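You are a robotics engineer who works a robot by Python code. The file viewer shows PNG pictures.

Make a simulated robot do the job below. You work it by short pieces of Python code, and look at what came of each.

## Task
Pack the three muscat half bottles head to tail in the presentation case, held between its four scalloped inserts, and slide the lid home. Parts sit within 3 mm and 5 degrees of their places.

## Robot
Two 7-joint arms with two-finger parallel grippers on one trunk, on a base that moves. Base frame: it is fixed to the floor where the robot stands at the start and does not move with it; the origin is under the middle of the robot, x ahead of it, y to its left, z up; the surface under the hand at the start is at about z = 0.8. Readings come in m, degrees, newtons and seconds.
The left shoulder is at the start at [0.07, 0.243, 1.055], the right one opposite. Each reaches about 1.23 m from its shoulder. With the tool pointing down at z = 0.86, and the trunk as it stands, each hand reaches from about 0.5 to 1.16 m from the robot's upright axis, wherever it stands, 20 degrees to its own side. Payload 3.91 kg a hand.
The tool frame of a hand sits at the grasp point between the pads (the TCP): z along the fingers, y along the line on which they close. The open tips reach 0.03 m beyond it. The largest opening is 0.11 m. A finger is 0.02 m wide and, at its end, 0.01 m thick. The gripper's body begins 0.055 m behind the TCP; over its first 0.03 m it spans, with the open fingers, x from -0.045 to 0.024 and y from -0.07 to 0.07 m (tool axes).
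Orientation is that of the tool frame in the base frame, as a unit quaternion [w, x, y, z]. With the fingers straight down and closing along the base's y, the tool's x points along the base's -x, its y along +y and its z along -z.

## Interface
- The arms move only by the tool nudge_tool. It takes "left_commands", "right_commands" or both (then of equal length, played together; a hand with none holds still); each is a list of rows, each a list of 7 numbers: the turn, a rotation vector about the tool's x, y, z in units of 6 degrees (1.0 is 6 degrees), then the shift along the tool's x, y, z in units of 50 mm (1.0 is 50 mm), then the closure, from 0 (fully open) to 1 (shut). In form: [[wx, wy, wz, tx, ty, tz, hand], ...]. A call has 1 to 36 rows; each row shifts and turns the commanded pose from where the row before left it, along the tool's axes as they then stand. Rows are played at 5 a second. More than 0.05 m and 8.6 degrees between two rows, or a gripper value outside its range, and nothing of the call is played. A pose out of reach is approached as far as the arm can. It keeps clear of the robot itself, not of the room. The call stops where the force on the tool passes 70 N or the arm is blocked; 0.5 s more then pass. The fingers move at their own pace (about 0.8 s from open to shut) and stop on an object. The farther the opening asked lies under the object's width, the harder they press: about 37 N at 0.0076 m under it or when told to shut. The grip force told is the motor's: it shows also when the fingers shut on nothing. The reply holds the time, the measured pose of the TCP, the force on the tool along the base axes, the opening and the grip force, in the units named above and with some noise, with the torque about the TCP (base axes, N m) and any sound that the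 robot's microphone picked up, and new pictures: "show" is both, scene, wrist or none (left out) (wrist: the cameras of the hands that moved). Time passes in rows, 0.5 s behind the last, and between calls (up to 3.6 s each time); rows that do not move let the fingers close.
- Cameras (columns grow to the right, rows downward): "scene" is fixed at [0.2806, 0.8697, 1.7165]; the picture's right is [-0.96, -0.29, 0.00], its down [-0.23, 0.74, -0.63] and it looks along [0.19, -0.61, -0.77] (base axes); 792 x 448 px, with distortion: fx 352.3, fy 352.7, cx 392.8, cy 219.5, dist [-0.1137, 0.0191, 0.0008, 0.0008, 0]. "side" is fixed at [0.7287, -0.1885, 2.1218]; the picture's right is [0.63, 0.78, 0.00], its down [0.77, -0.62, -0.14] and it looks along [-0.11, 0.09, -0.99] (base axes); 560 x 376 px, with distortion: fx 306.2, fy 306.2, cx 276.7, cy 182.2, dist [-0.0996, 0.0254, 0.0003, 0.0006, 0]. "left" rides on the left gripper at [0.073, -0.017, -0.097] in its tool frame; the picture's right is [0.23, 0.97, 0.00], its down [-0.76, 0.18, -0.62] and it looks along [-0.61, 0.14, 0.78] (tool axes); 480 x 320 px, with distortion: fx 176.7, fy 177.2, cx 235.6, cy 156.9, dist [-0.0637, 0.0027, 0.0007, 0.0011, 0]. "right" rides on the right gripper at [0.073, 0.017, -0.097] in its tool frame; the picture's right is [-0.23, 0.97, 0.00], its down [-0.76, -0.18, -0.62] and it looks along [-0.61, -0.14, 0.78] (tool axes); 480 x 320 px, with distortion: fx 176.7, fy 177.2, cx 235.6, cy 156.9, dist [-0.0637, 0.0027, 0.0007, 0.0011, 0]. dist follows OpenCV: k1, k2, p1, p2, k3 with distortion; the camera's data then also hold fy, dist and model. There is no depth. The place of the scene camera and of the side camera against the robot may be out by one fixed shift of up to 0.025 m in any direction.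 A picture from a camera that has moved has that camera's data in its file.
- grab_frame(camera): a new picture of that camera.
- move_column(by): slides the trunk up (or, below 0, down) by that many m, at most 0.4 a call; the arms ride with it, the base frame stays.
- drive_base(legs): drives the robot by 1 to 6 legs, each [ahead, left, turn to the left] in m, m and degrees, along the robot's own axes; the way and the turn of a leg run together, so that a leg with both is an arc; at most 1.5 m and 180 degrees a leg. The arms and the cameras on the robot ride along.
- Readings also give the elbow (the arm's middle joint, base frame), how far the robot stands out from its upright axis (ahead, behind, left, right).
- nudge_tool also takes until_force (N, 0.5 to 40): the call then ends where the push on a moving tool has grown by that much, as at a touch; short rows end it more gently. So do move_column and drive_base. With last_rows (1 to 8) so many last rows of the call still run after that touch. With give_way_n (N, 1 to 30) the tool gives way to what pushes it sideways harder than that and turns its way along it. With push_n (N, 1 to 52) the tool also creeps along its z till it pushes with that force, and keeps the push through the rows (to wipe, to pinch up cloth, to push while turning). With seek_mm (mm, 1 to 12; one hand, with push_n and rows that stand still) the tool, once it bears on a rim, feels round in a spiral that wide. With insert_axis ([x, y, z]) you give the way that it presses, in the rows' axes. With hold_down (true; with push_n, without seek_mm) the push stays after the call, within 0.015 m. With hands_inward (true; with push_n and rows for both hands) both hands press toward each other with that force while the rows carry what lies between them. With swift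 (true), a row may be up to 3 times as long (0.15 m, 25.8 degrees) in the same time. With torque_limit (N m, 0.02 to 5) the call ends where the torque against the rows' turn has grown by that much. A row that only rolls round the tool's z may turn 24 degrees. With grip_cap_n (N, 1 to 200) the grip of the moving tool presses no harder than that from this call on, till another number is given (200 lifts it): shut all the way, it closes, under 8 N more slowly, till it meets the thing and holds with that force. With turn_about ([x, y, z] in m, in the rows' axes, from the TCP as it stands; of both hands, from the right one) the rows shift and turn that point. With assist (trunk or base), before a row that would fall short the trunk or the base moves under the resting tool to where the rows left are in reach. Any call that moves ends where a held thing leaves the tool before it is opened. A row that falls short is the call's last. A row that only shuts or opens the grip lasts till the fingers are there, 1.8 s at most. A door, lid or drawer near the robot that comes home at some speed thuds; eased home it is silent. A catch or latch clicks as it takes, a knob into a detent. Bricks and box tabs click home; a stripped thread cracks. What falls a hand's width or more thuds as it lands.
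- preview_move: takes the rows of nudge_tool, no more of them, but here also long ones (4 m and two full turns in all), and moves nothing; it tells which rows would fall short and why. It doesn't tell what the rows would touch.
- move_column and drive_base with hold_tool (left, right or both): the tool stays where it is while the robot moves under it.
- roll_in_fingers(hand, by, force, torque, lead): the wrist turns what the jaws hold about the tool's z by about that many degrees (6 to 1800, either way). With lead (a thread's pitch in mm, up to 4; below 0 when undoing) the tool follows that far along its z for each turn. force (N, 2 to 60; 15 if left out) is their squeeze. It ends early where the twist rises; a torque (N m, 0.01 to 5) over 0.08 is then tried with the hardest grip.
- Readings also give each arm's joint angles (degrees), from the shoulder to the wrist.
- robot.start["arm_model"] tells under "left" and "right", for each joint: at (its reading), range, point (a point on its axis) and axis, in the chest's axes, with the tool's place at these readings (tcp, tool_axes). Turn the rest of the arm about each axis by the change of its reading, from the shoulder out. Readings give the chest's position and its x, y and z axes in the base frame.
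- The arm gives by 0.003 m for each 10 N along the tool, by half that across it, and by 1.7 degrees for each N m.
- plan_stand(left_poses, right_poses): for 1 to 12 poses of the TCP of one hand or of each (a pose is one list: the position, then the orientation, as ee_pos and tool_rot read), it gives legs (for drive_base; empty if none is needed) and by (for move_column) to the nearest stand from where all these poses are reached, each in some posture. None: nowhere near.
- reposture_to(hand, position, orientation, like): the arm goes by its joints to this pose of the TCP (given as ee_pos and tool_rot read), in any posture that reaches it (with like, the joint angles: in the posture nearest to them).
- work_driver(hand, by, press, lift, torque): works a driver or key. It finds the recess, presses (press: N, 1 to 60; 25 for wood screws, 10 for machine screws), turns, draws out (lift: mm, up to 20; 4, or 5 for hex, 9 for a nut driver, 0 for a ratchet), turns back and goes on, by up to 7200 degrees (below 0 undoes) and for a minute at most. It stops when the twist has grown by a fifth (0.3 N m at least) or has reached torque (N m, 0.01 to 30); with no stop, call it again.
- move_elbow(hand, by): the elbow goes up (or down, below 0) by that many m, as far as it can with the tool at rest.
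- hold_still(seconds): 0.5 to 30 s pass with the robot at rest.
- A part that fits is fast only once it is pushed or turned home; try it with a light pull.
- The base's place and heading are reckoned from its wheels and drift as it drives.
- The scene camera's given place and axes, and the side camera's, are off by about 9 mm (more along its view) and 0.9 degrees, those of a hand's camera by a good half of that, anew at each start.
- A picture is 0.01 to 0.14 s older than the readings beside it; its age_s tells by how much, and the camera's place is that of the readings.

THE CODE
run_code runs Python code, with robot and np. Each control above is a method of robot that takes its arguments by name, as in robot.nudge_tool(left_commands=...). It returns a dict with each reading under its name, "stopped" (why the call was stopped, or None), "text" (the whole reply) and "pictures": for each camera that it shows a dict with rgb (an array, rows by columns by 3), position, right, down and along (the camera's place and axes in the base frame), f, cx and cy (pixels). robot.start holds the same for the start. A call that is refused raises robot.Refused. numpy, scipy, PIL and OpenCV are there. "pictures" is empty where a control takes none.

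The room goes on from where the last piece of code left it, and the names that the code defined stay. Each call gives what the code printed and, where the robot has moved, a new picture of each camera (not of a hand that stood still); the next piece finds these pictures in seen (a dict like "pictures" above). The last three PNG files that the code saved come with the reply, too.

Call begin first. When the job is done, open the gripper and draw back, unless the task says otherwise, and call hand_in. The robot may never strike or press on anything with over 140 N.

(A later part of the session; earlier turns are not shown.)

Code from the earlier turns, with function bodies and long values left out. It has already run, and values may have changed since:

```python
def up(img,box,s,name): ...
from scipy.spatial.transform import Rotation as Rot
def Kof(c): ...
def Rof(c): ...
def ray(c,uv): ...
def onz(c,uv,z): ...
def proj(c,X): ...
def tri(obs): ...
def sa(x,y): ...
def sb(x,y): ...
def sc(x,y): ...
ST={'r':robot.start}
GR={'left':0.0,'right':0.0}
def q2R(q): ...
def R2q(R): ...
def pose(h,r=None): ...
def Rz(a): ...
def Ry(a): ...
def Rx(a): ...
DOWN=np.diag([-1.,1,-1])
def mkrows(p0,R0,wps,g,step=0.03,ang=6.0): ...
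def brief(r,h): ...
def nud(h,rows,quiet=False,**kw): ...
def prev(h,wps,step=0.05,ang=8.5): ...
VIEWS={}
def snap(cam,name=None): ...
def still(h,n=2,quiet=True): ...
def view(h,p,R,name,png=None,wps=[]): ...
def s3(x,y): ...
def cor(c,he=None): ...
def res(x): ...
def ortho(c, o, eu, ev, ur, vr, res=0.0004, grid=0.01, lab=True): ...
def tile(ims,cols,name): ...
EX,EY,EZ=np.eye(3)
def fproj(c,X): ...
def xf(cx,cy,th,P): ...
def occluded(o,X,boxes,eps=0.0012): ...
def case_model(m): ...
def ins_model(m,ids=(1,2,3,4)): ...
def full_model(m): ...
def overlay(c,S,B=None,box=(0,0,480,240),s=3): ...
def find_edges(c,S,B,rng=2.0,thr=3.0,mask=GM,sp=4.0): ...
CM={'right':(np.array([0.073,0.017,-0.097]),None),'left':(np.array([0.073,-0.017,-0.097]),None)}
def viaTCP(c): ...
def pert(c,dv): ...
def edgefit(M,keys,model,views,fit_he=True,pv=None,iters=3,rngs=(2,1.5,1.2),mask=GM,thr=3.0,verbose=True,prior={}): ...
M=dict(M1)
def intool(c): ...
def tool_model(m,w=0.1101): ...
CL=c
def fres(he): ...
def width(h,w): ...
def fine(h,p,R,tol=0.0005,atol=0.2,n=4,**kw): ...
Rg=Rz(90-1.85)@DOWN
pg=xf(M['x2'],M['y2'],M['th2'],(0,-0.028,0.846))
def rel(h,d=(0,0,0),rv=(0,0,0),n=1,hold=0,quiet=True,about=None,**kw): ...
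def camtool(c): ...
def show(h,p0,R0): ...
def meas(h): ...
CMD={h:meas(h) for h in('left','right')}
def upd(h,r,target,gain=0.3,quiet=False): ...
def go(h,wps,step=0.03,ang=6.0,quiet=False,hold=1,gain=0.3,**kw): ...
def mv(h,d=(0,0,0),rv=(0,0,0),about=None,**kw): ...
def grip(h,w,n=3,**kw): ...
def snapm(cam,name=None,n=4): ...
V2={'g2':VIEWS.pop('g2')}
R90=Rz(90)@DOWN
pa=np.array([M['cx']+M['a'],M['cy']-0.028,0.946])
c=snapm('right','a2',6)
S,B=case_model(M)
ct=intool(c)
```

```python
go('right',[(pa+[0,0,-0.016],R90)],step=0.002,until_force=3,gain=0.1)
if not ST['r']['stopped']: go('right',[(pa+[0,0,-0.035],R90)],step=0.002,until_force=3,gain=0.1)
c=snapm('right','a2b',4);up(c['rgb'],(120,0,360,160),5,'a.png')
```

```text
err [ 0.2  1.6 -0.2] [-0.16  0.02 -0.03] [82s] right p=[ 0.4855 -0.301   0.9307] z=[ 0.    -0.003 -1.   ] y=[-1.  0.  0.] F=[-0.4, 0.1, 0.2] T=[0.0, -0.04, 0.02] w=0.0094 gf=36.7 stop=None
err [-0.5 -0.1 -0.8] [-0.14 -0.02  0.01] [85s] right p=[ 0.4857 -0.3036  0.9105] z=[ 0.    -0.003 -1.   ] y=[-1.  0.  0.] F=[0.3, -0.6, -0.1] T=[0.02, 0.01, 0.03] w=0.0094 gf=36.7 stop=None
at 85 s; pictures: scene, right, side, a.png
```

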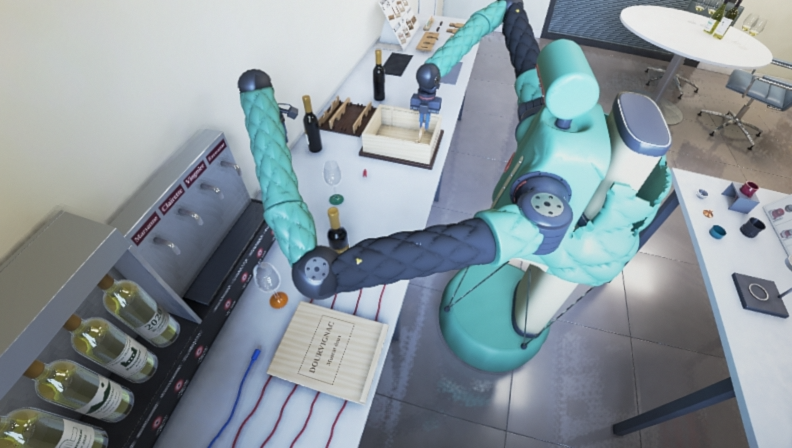

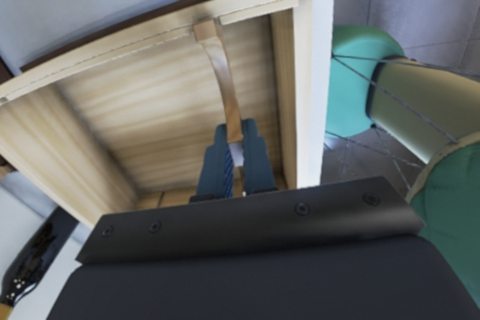

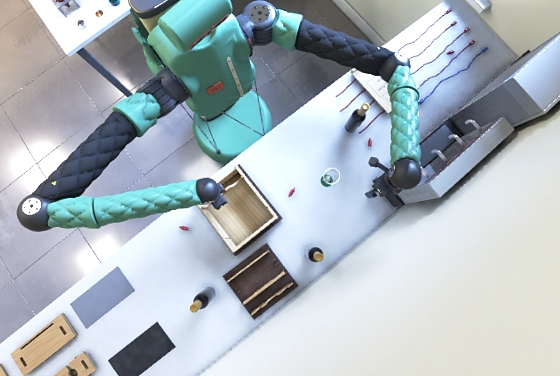

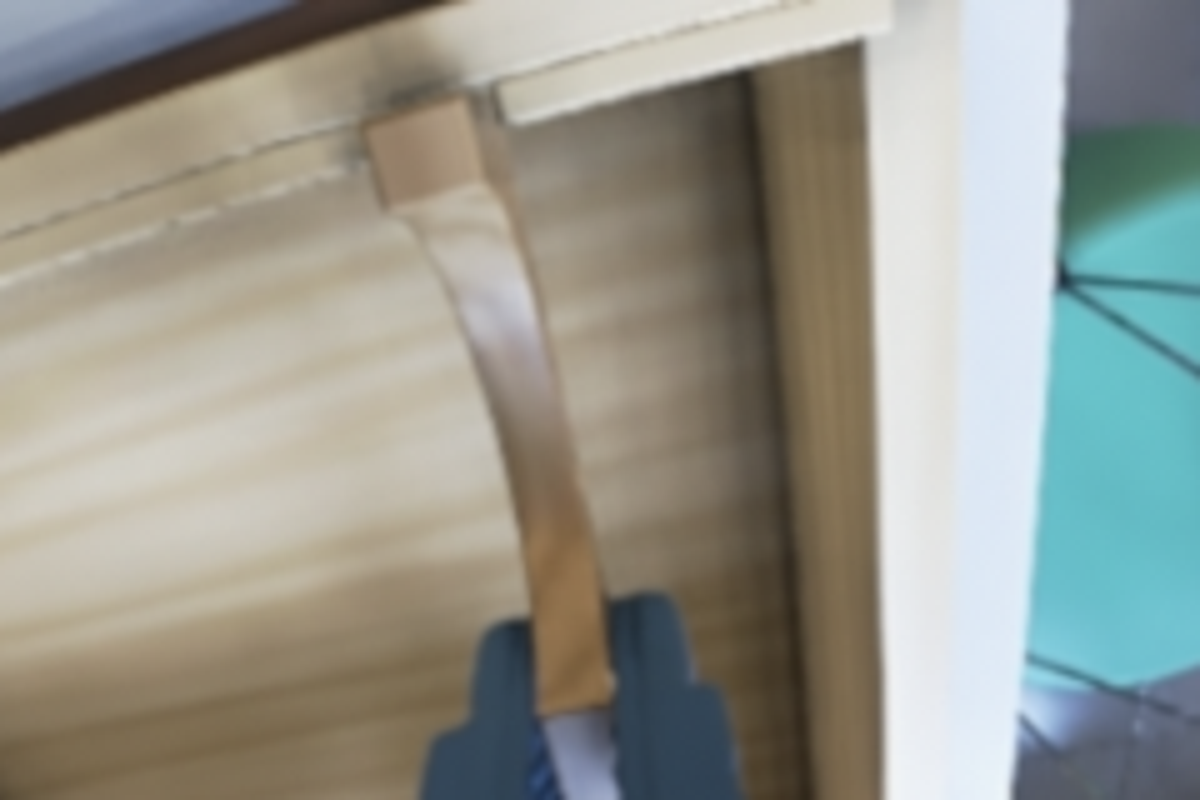

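```python
go('right',[((pa[0],pa[1],0.865),R90)],step=0.004,until_force=5,gain=0.1)
if not ST['r']['stopped']: go('right',[((pa[0],pa[1],0.846),R90)],step=0.001,until_force=4,gain=0.1)
still('right',3,quiet=False)
c=snapm('right','a2c',4);up(c['rgb'],(0,0,480,240),3,'a.png')
```

```text
err [-0.3 -0.2  0. ] [-0.15  0.01 -0.01] [88s] right p=[ 0.4856 -0.3036  0.8652] z=[ 0.    -0.003 -1.   ] y=[-1.  0.  0.] F=[-0.9, -0.1, -0.9] T=[0.02, 0.01, -0.01] w=0.0094 gf=36.7 stop=None
[92s] right p=[ 0.4856 -0.3016  0.8498] z=[ 0.    -0.003 -1.   ] y=[-1.  0.  0.] F=[-0.1, 0.6, -0.3] T=[-0.02, 0.01, 0.0] w=0.0094 gf=36.7 stop=stopped in row 18 (right hand): the force on the tool changed by as much as was asked; the commanded pose now lies on the row's line, as far along as the tool got
   >> stopped in row 18 (right hand): the force on the tool changed by as much as was asked; the commanded pose now lies on the row's line, as far along as the tool got
[93s] right p=[ 0.4856 -0.3016  0.8499] z=[-0.    -0.003 -1.   ] y=[-1.     0.001 -0.   ] F=[0.2, -1.0, -0.6] T=[-0.05, 0.02, -0.07] w=0.0094 gf=37.3 stop=None
at 93 s; pictures: scene, right, side, a.png
```

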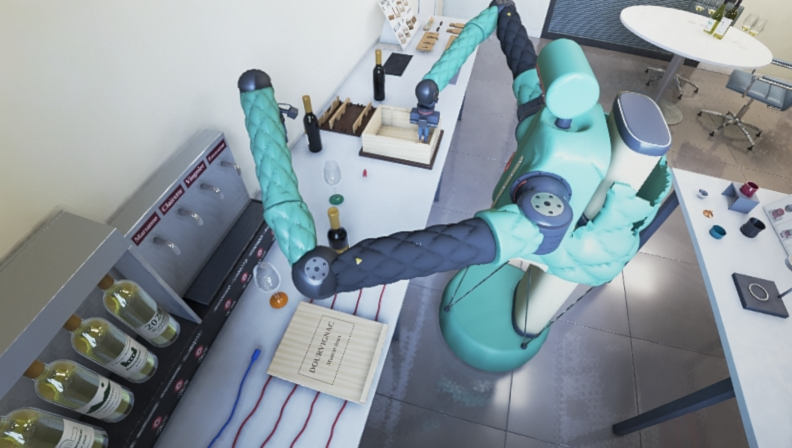

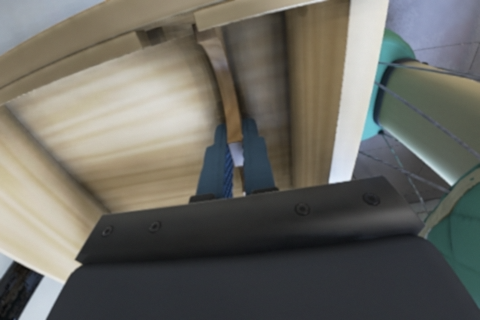

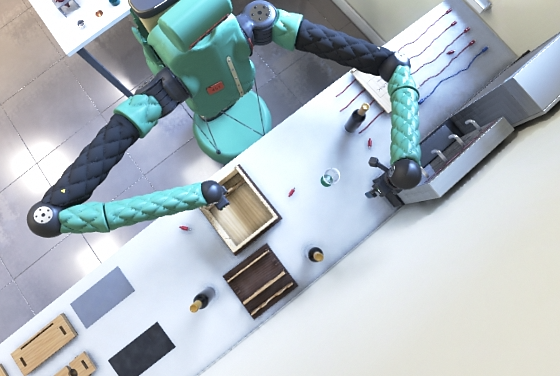

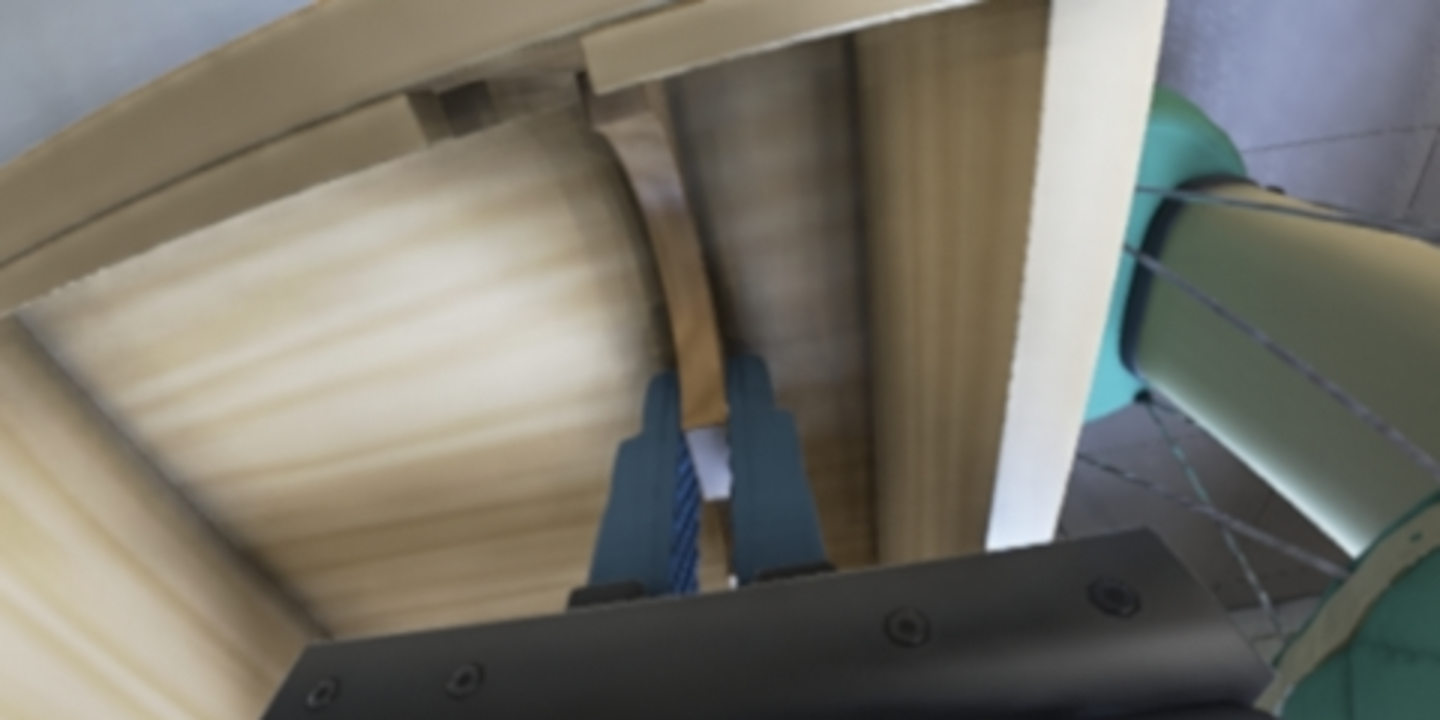

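```python
grip('right',0.026)
go('right',[((pa[0],pa[1],0.88),R90)],step=0.006,until_force=5)
go('right',[((pa[0],pa[1],0.97),R90)],step=0.02)
view=None
def look(h,p,R,name,png=None,wps=[],**kw):
    go(h,wps+[(p,R)],hold=2,**kw); c=snapm(h,name)
    if png: up(c['rgb'],(0,0,480,240),3,png)
    return c
c=look('right',(0.56,-0.30,0.98),R90,'k1','a.png')
pg=xf(M['x4']+0.0008,M['y4'],M['th4'],(0,-0.040,0.846))
go('right',[((0.89,pg[1],0.97),Rg)])
go('right',[((pg[0],pg[1],0.96),Rg)],step=0.005,until_force=3)
if not ST['r']['stopped']:
    go('right',[((pg[0],pg[1],0.885),Rg)],step=0.005,until_force=3)
c=snapm('right','g4');S,B=ins_model(M,(1,3,4));overlay(c,S,B).save('b.png')
```

```text
err [-0.3 -0.1 -0.4] [ 0.09  0.02 -0.05] [94s] right p=[ 0.4854 -0.3017  0.8493] z=[ 0.  0. -1.] y=[-1.     0.001  0.   ] F=[0.8, 0.0, 0.1] T=[-0.01, -0.01, 0.0] w=0.0254 gf=0.0 stop=None
err [-0.5 -0.5  0.1] [-0.07  0.02 -0.  ] [95s] right p=[ 0.4858 -0.303   0.8801] z=[ 0. -0. -1.] y=[-1.  0.  0.] F=[-0.5, 0.5, -0.6] T=[-0.02, 0.01, 0.0] w=0.0254 gf=0.2 stop=None
err [-0.7 -0.9 -0.1] [-0.04 -0.02  0.03] [97s] right p=[ 0.485  -0.3042  0.9695] z=[ 0. -0. -1.] y=[-1.  0.  0.] F=[0.2, 0.7, 0.0] T=[0.0, 0.0, 0.02] w=0.0254 gf=0.0 stop=None
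err [-0.  -1.4 -0.7] [-0.09  0.02 -0.  ] [98s] right p=[ 0.5593 -0.3022  0.9795] z=[-0.001 -0.001 -1.   ] y=[-1.     0.     0.001] F=[0.7, 0.5, 0.0] T=[-0.01, 0.0, -0.01] w=0.0254 gf=0.1 stop=None
err [-0.6  0.8  0.6] [ 0.12 -0.15  0.36] [101s] right p=[ 0.8894 -0.4248  0.9716] z=[ 0.003  0.003 -1.   ] y=[-1.     0.025 -0.003] F=[0.8, 0.7, 0.5] T=[0.0, 0.04, 0.0] w=0.0254 gf=0.1 stop=None
err [ 1.2 -0.4  0.4] [ 0.22  0.08 -0.09] [104s] right p=[ 0.9374 -0.4264  0.9608] z=[-0.003  0.003 -1.   ] y=[-0.999  0.034  0.003] F=[0.8, -0.2, 0.1] T=[-0.02, -0.02, 0.01] w=0.0254 gf=0.1 stop=None
err [ 1.9  1.2 -1. ] [ 0.22  0.11 -0.12] [107s] right p=[ 0.9389 -0.4247  0.8842] z=[-0.003  0.003 -1.   ] y=[-0.999  0.034  0.003] F=[-0.5, 0.4, -0.2] T=[-0.01, 0.03, -0.02] w=0.0254 gf=0.0 stop=None
at 107 s; pictures: scene, right, side, a.png, b.png
```

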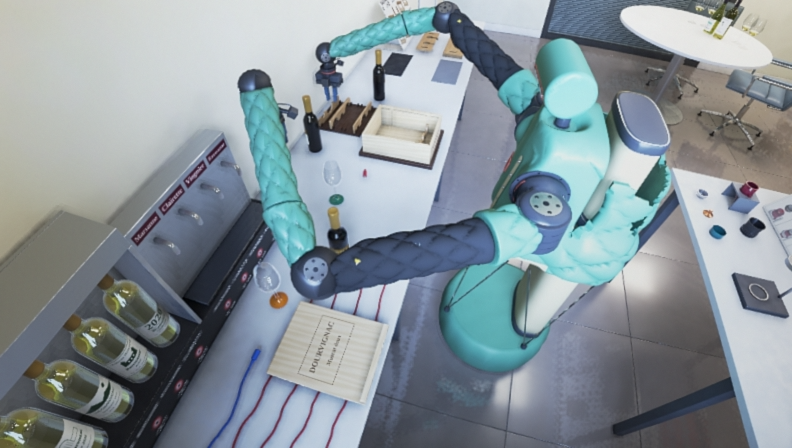

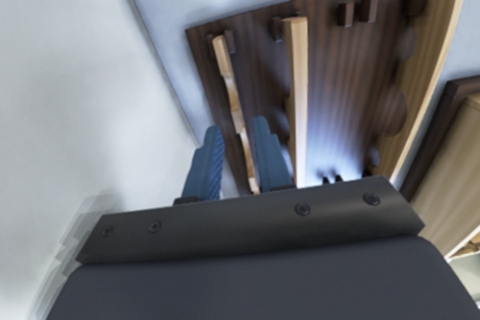

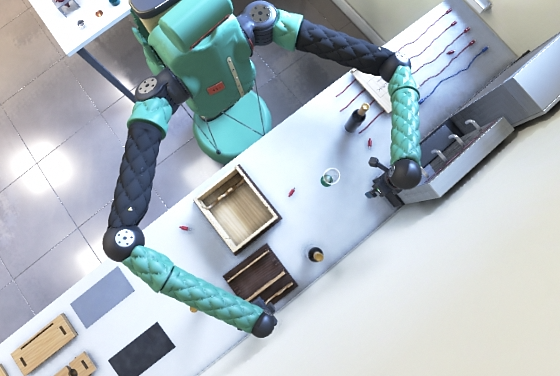

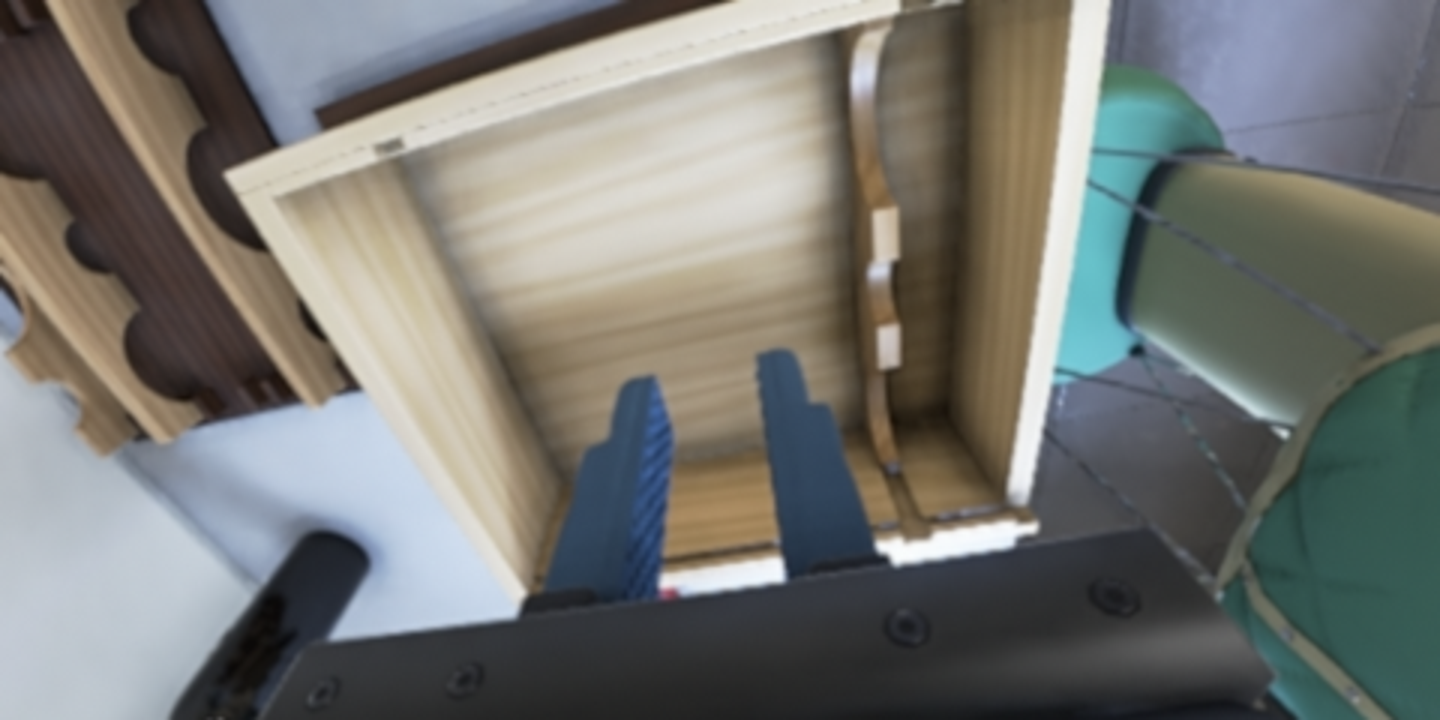

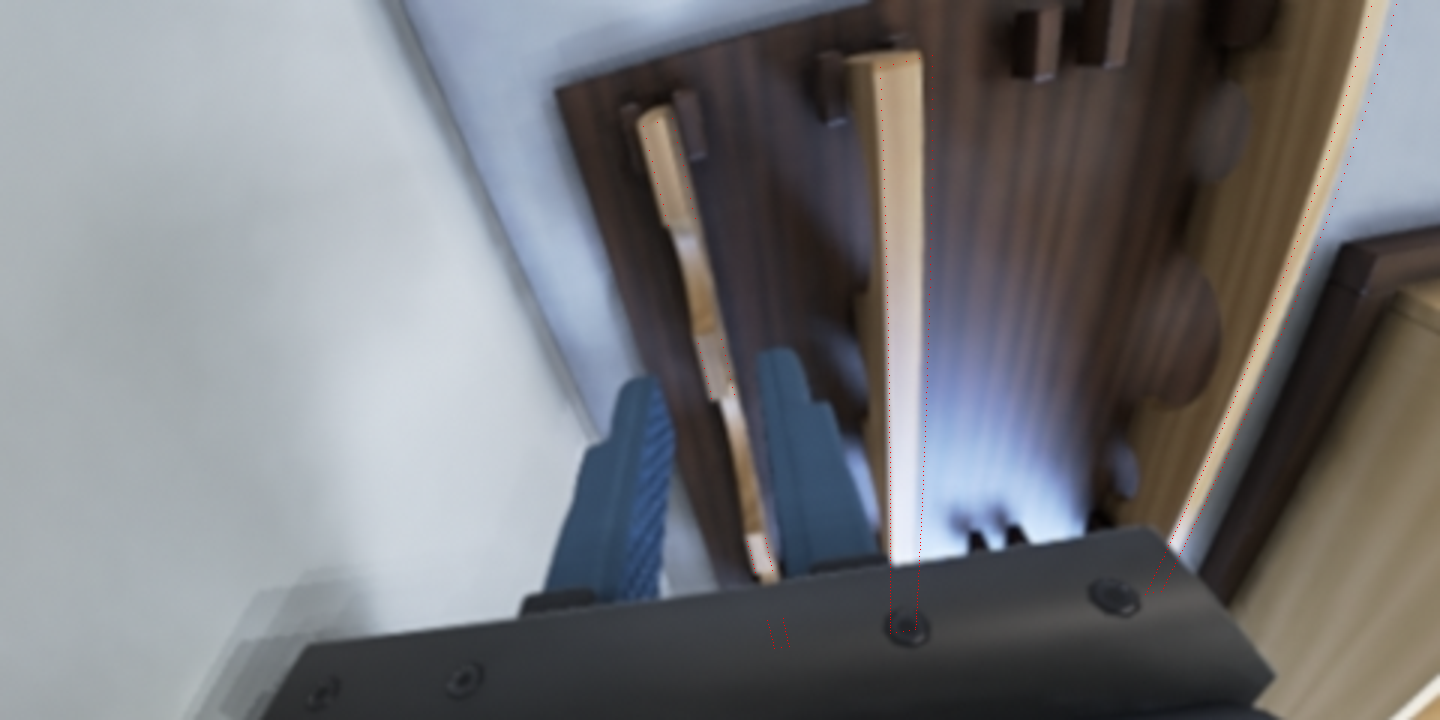

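```python
go('right',[(pg,Rg)],step=0.005,until_force=4)
assert not ST['r']['stopped']
grip('right',0.010); grip('right',0.0)
c=snapm('right','g4c'); PG=CMD['right']
mv('right',(0,0,0.02),step=0.004,until_force=8)
assert not ST['r']['stopped']
mv('right',(-0.015,0,0.07),step=0.01)
pb=np.array([M['cx']+M['b'],M['cy']-0.040,0.946])
go('right',[((0.88,-0.42,0.985),R90),(pb+[0,0,0.04],R90)],step=0.025)
go('right',[(pb+[0,0,0.02],R90)],step=0.01);go('right',[(pb+[0,0,0.01],R90)],step=0.01);go('right',[(pb,R90)],step=0.005,until_force=4)
c=snapm('right','a4',6);S,B=case_model(M);overlay(c,S,B).save('a.png')
ct=intool(c)
ortho(ct,(0,0,0.003),EY,EX,(-0.03,0.03),(0.095,0.0),0.00012).save('b.png')
ortho(c,(0,0,0.8975),EX,EY,(0.56,0.72),(-0.33,-0.40),0.00012).save('c.png')
```

```text
err [-0.   0.   0.7] [ 0.18  0.12 -0.09] [110s] right p=[ 0.9372 -0.4257  0.8465] z=[-0.003  0.003 -1.   ] y=[-0.999  0.034  0.003] F=[0.4, 0.8, 0.0] T=[0.0, 0.01, 0.0] w=0.0254 gf=0.1 stop=None
err [ 0.9 -0.4  1. ] [-0.17 -0.06 -0.05] [111s] right p=[ 0.9375 -0.4258  0.8473] z=[-0.    -0.003 -1.   ] y=[-0.999  0.034 -0.   ] F=[-0.2, -0.5, -0.2] T=[0.0, -0.03, 0.0] w=0.0105 gf=0.0 stop=None
err [1.2 0.3 1.2] [-0.2  -0.04 -0.08] [112s] right p=[ 0.938  -0.4258  0.8473] z=[-0.    -0.003 -1.   ] y=[-0.999  0.034 -0.   ] F=[0.2, 0.1, 0.6] T=[0.01, -0.01, 0.01] w=0.0054 gf=36.9 stop=None
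err [ 0.1 -0.7  0.3] [-0.2   0.03 -0.12] [113s] right p=[ 0.9367 -0.4262  0.8667] z=[-0.    -0.003 -1.   ] y=[-0.999  0.034 -0.   ] F=[1.0, 0.8, -0.3] T=[-0.01, 0.01, 0.0] w=0.0054 gf=36.9 stop=None
err [0.6 0.4 0.4] [-0.12  0.04 -0.07] [115s] right p=[ 0.9219 -0.4259  0.9374] z=[-0.001 -0.001 -1.   ] y=[-0.999  0.034  0.001] F=[1.1, -0.1, -0.4] T=[-0.01, -0.02, -0.03] w=0.0054 gf=36.5 stop=None
err [ 0.6 -0.9 -0.8] [-0.02 -0.11  0.05] [119s] right p=[ 0.6411 -0.3156  0.9854] z=[ 0.003  0.    -1.   ] y=[-1.     0.    -0.003] F=[-0.5, 0.5, 0.8] T=[0.0, 0.02, 0.0] w=0.0054 gf=36.8 stop=None
err [ 0.   0.7 -0.8] [-0.04 -0.19  0.08] [120s] right p=[ 0.6412 -0.3148  0.9658] z=[ 0.004 -0.001 -1.   ] y=[-1.    -0.    -0.004] F=[0.3, -1.1, 0.1] T=[-0.03, -0.01, -0.03] w=0.0054 gf=37.2 stop=None
err [-0.9 -0.2 -1.2] [-0.03 -0.1   0.06] [121s] right p=[ 0.6394 -0.3146  0.9549] z=[ 0.003  0.    -1.   ] y=[-1.     0.    -0.003] F=[-0.4, 0.4, -0.7] T=[-0.01, 0.01, 0.01] w=0.0054 gf=37.7 stop=None
err [0.4 0.2 0.2] [ 0.04 -0.15  0.23] [122s] right p=[ 0.6411 -0.3151  0.9466] z=[ 0.003  0.    -1.   ] y=[-1.    -0.006 -0.003] F=[-0.8, 0.0, -0.2] T=[-0.03, 0.01, 0.01] w=0.0054 gf=37.1 stop=None
at 122 s; pictures: scene, right, side, a.png, b.png, c.png
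```

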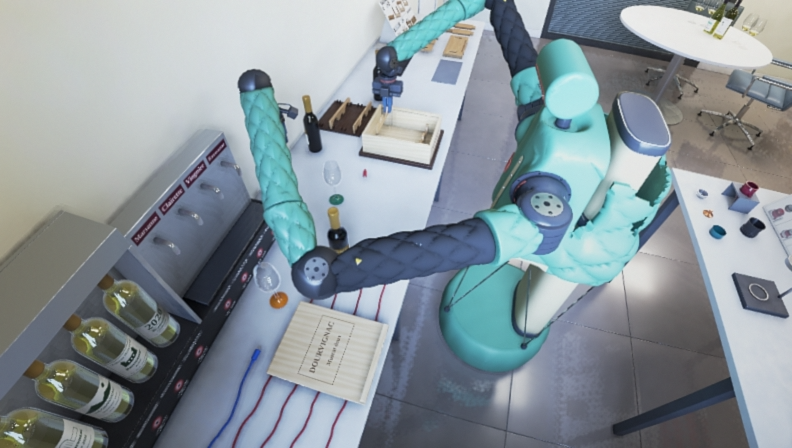

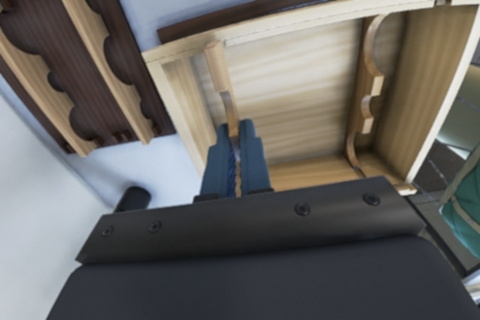

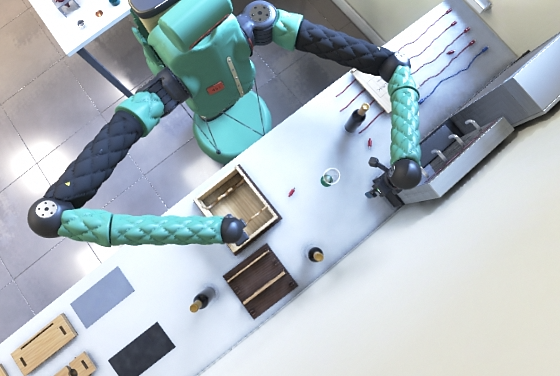

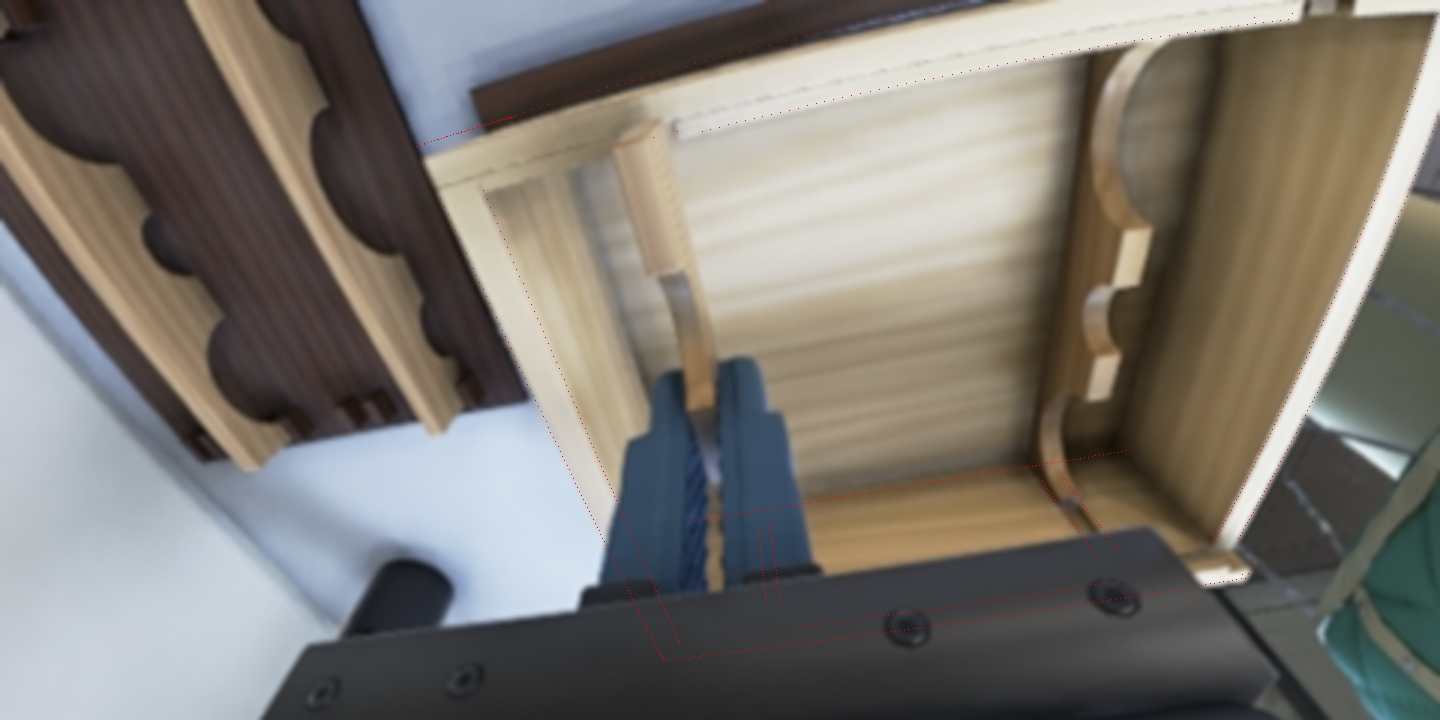

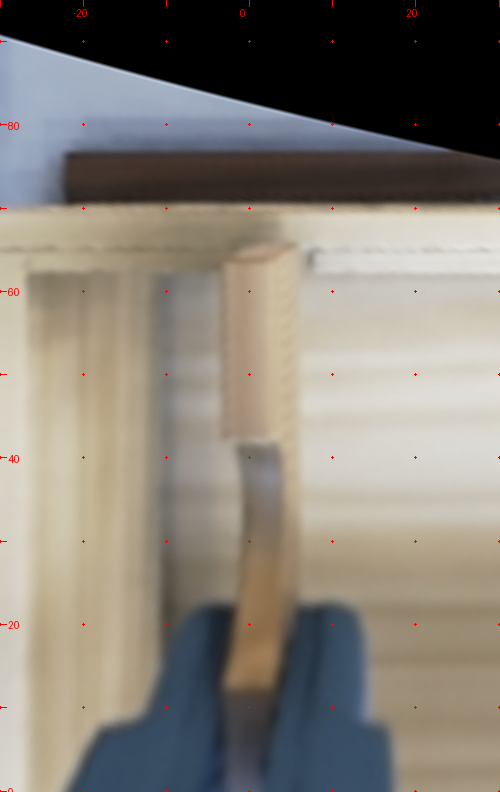

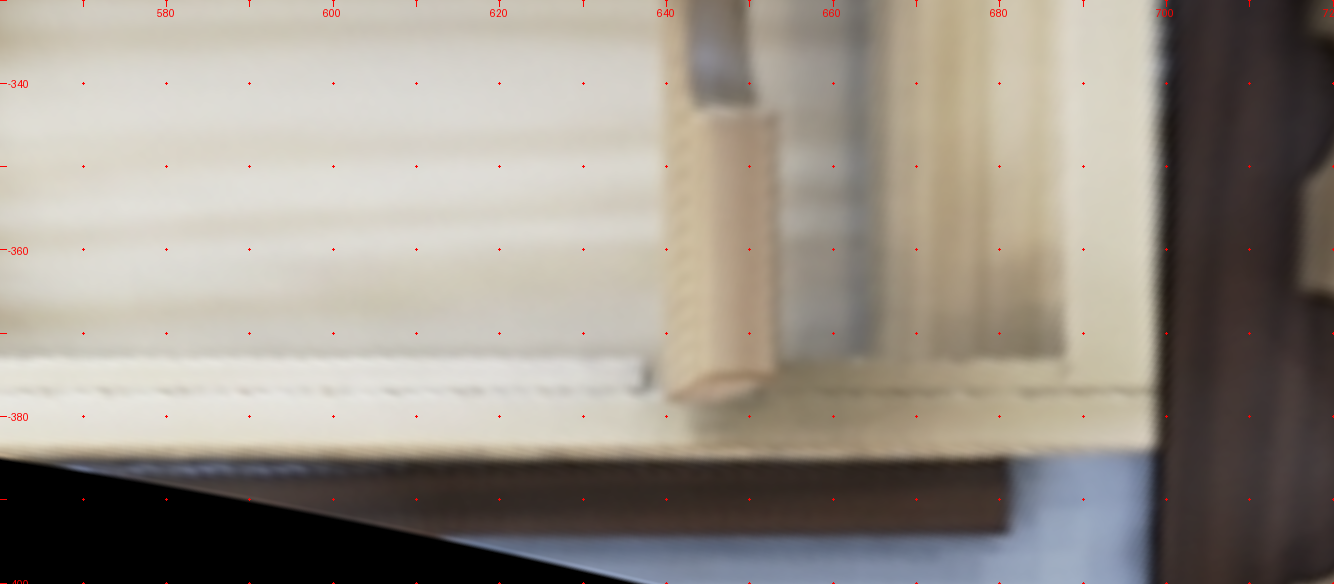

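```python
pb=np.array([0.6413,-0.3132,0.946])
go('right',[(pb,R90)],step=0.002,gain=0.1)
go('right',[(pb+[0,0,-0.018],R90)],step=0.002,until_force=3,gain=0.1)
if not ST['r']['stopped']: go('right',[(pb+[0,0,-0.035],R90)],step=0.002,until_force=3,gain=0.1)
c=snapm('right','a4b',4);up(c['rgb'],(120,0,360,160),5,'a.png')
```

```text
err [ 0.7 -0.8  0.7] [-0.1  -0.12  0.13] [122s] right p=[ 0.641  -0.3144  0.9473] z=[ 0.003 -0.003 -1.   ] y=[-1.    -0.003 -0.003] F=[0.4, 0.1, -0.2] T=[-0.01, -0.02, 0.03] w=0.0054 gf=37.4 stop=None
err [-0.4 -0.8  0.2] [ 0.02 -0.16  0.1 ] [125s] right p=[ 0.6397 -0.3138  0.9286] z=[ 0.003  0.    -1.   ] y=[-1.    -0.003 -0.003] F=[0.1, 0.4, 0.0] T=[0.07, -0.01, -0.07] w=0.0054 gf=37.2 stop=None
err [-0.2 -0.8 -0.3] [ 0.    0.17 -0.04] [127s] right p=[ 0.6409 -0.314   0.9113] z=[-0.003  0.    -1.   ] y=[-1.     0.     0.003] F=[1.5, 0.5, 0.4] T=[-0.01, -0.02, 0.03] w=0.0054 gf=36.7 stop=None
at 127 s; pictures: scene, right, side, a.png
```

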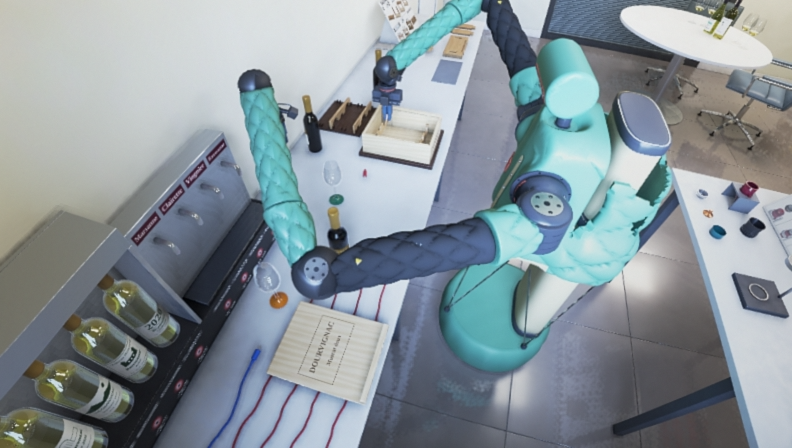

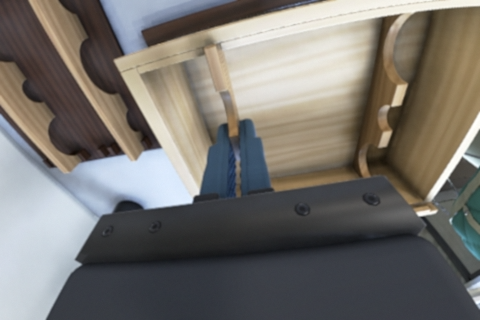

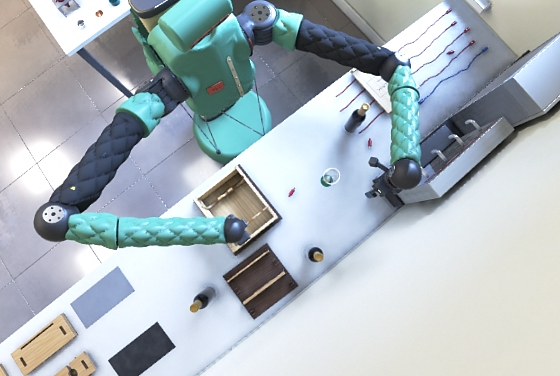

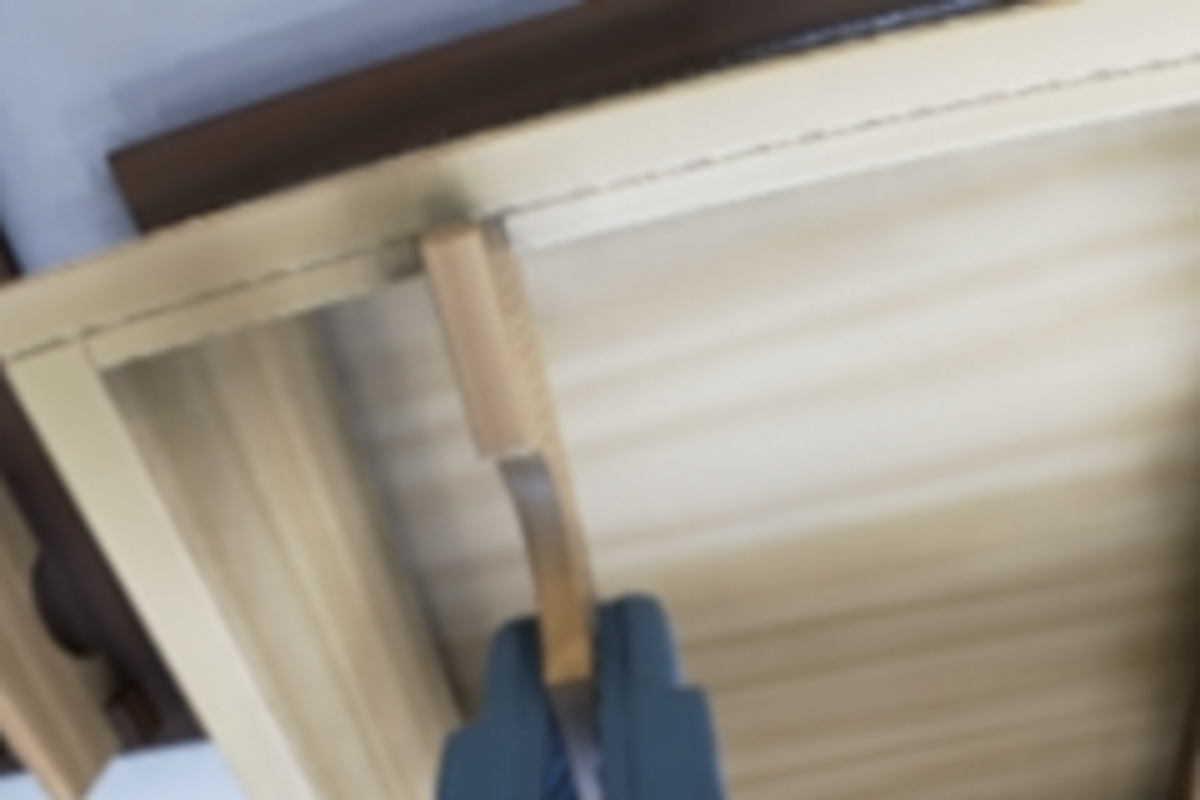

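```python
go('right',[((pb[0],pb[1],0.862),R90)],step=0.004,until_force=5,gain=0.1)
if not ST['r']['stopped']: go('right',[((pb[0],pb[1],0.846),R90)],step=0.001,until_force=4,gain=0.1)
still('right',3,quiet=False)
assert pose('right')[0][2]<0.853
grip('right',0.022)
mv('right',(0,0,0.03),step=0.006,until_force=5)
mv('right',(0,0,0.09),step=0.02)
grip('right',0.11)
c=look('right',(0.57,-0.31,1.0),R90,'k2','a.png')
c=look('right',(0.53,-0.28,1.0),DOWN,'k3','b.png')
```

```text
err [-0.7 -0.4 -1.4] [ 0.07  0.18 -0.04] [130s] right p=[ 0.6399 -0.3134  0.8606] z=[-0.003  0.    -1.   ] y=[-1.     0.     0.003] F=[0.3, 0.2, -0.7] T=[-0.02, -0.08, -0.04] w=0.0054 gf=37.2 stop=None
[133s] right p=[ 0.6409 -0.3141  0.8507] z=[-0.006 -0.003 -1.   ] y=[-1.    -0.003  0.006] F=[-0.5, 0.1, -0.6] T=[0.01, -0.01, 0.01] w=0.0054 gf=37.4 stop=stopped in row 14 (right hand): the force on the tool changed by as much as was asked; the commanded pose now lies on the row's line, as far along as the tool got
   >> stopped in row 14 (right hand): the force on the tool changed by as much as was asked; the commanded pose now lies on the row's line, as far along as the tool got
[134s] right p=[ 0.6409 -0.3141  0.8507] z=[-0.003  0.    -1.   ] y=[-1.     0.     0.003] F=[0.6, 0.2, 0.3] T=[-0.04, 0.0, 0.01] w=0.0054 gf=37.0 stop=None
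err [ 0.  -0.3 -1.3] [ 0.07 -0.03  0.01] [135s] right p=[ 0.6406 -0.3146  0.8489] z=[-0.006 -0.    -1.   ] y=[-1.    -0.003  0.006] F=[-0.3, 0.4, 0.8] T=[0.03, 0.0, 0.01] w=0.0225 gf=0.2 stop=None
err [ 0.5  0.1 -1.2] [ 0.12 -0.04 -0.01] [137s] right p=[ 0.641  -0.3144  0.8793] z=[-0.006 -0.    -1.   ] y=[-1.    -0.003  0.006] F=[-0.3, -0.2, -0.5] T=[-0.02, -0.01, 0.0] w=0.0225 gf=0.1 stop=None
err [-0.   0.5 -0.4] [ 0.06  0.05 -0.08] [138s] right p=[ 0.6398 -0.3135  0.9704] z=[-0.006  0.    -1.   ] y=[-1.     0.     0.006] F=[0.6, 0.7, 0.3] T=[-0.03, -0.03, 0.03] w=0.0225 gf=0.1 stop=None
err [-0.5  0.9  0.4] [-0.13 -0.33  0.03] [140s] right p=[ 0.6398 -0.3132  0.9715] z=[ 0.    -0.003 -1.   ] y=[-1.    -0.001  0.   ] F=[-0.1, 0.1, -0.8] T=[-0.04, 0.0, 0.0] w=0.1098 gf=0.1 stop=None
err [-1.1  0.7  0.5] [-0.09 -0.11  0.06] [141s] right p=[ 0.5682 -0.3095  1.0007] z=[ 0.001 -0.001 -1.   ] y=[-1.    -0.    -0.001] F=[0.1, 0.6, 0.3] T=[-0.04, -0.01, 0.02] w=0.1098 gf=0.1 stop=None
err [-0.6  0.8 -1. ] [ 0.19 -0.07 -0.35] [145s] right p=[ 0.5291 -0.2789  0.9987] z=[ 0.002  0.004 -1.   ] y=[0.008 1.    0.004] F=[-0.6, -0.3, 0.4] T=[0.02, 0.02, -0.01] w=0.1098 gf=0.1 stop=None
at 145 s; pictures: scene, right, side, a.png, b.png
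```

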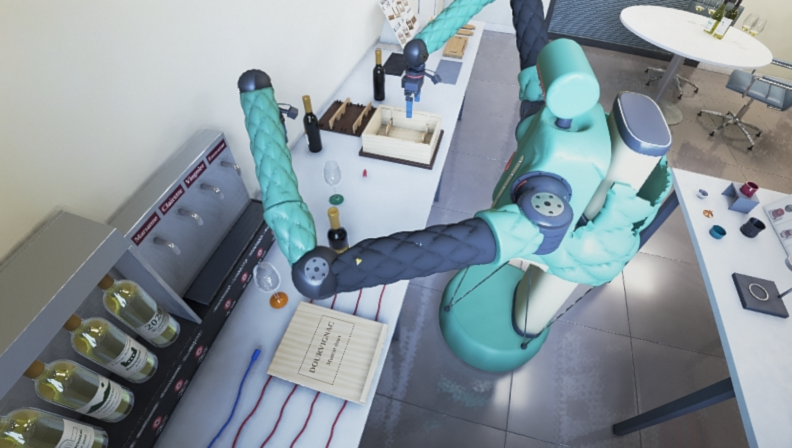

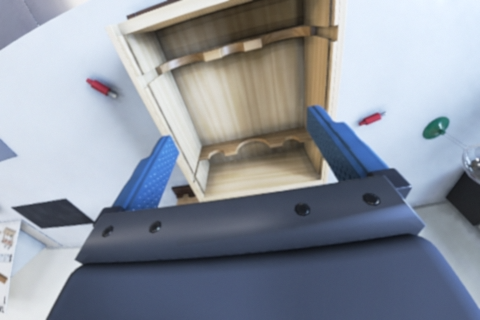

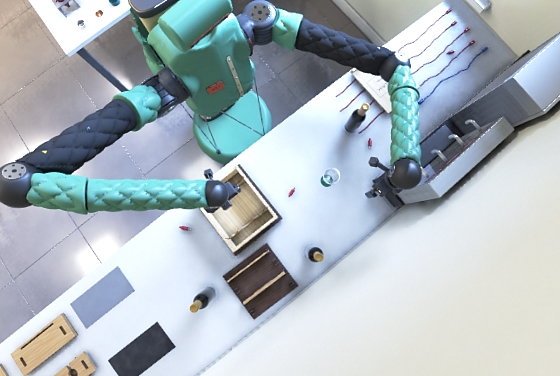

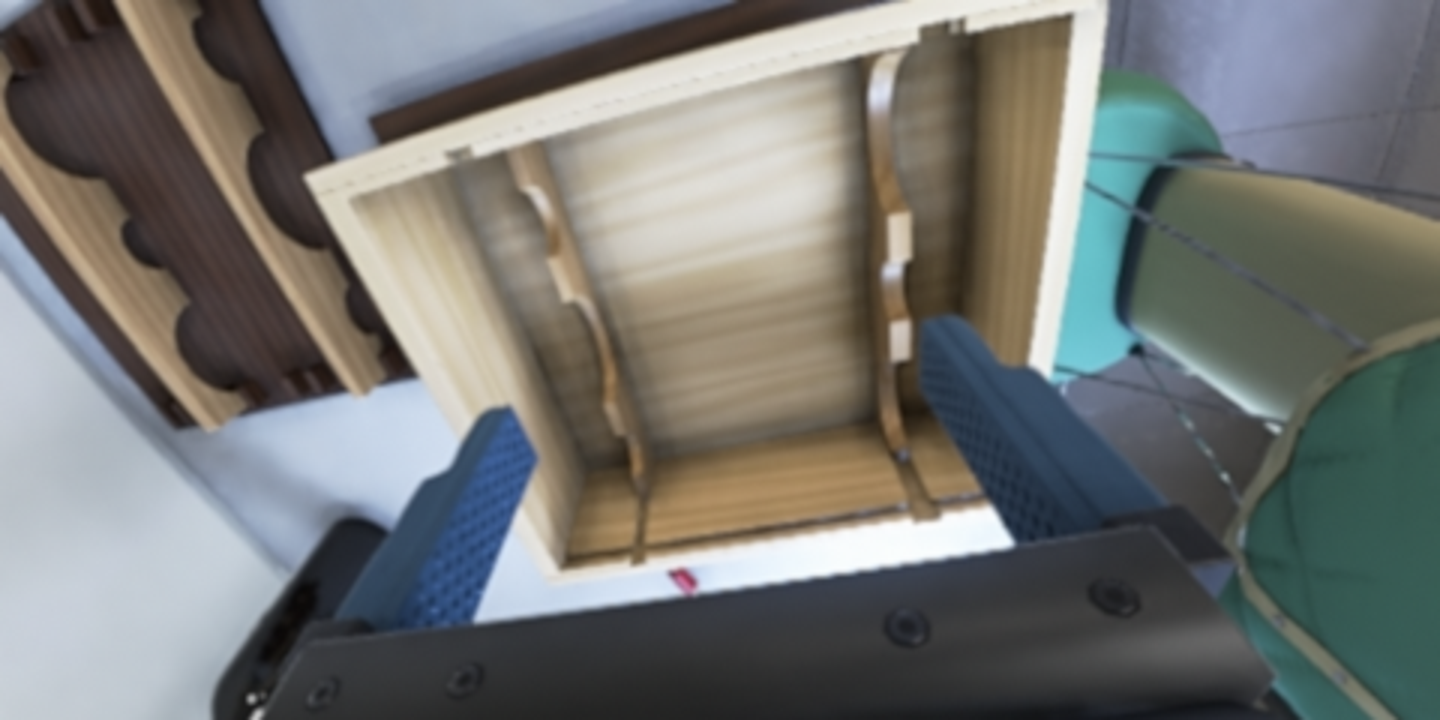

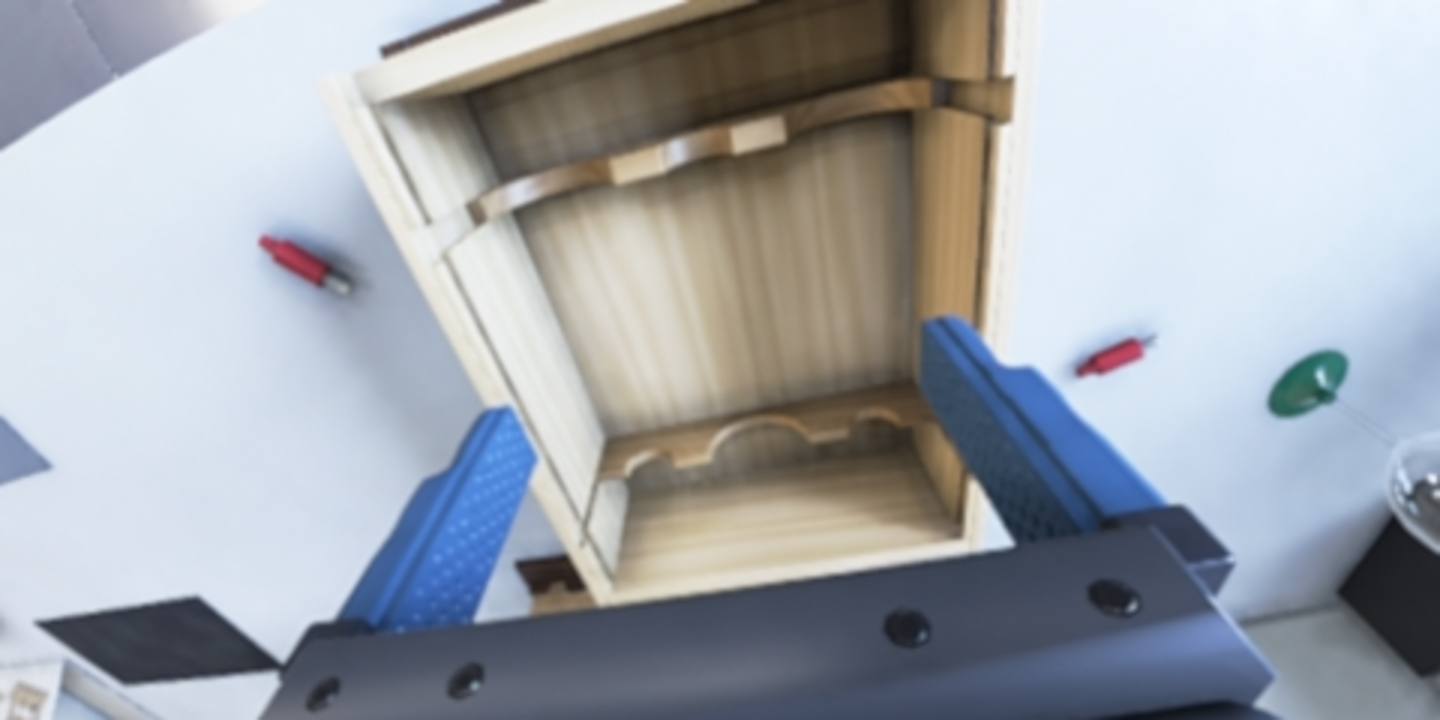

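```python
ims=[ortho(V2['k3'],(0.6383,0,0),EY,EZ,(-0.39,-0.16),(0.87,0.80),0.0002),ortho(V2['k3'],(0,0,0.8465),EY,EX,(-0.39,-0.16),(0.45,0.52),0.0002),
 ortho(V2['a4'],(0.4915,0,0),EY,EZ,(-0.39,-0.16),(0.87,0.80),0.0002)]
tile(ims,1,'a.png')
def botview(c,xy,zr=(1.06,0.78),hw=0.05,res=0.0004):
    d=np.r_[np.array(xy)-c['position'][:2],0];d/=np.linalg.norm(d);e=np.array([d[1],-d[0],0])
    return ortho(c,(xy[0],xy[1],0),e,EZ,(-hw,hw),zr,res)
bA=(0.900,-0.140);bB=(0.775,-0.593)
tile([botview(VIEWS[v],bA) for v in['v3','v4','v8','v9']]+[botview(V2[v],bA) for v in['a2']],5,'b.png')
tile([botview(VIEWS[v],bB) for v in['v2','v7','v8','v11']]+[botview(CL,bB)],5,'c.png')
```

```text
at 145 s; pictures: a.png, b.png, c.png
```

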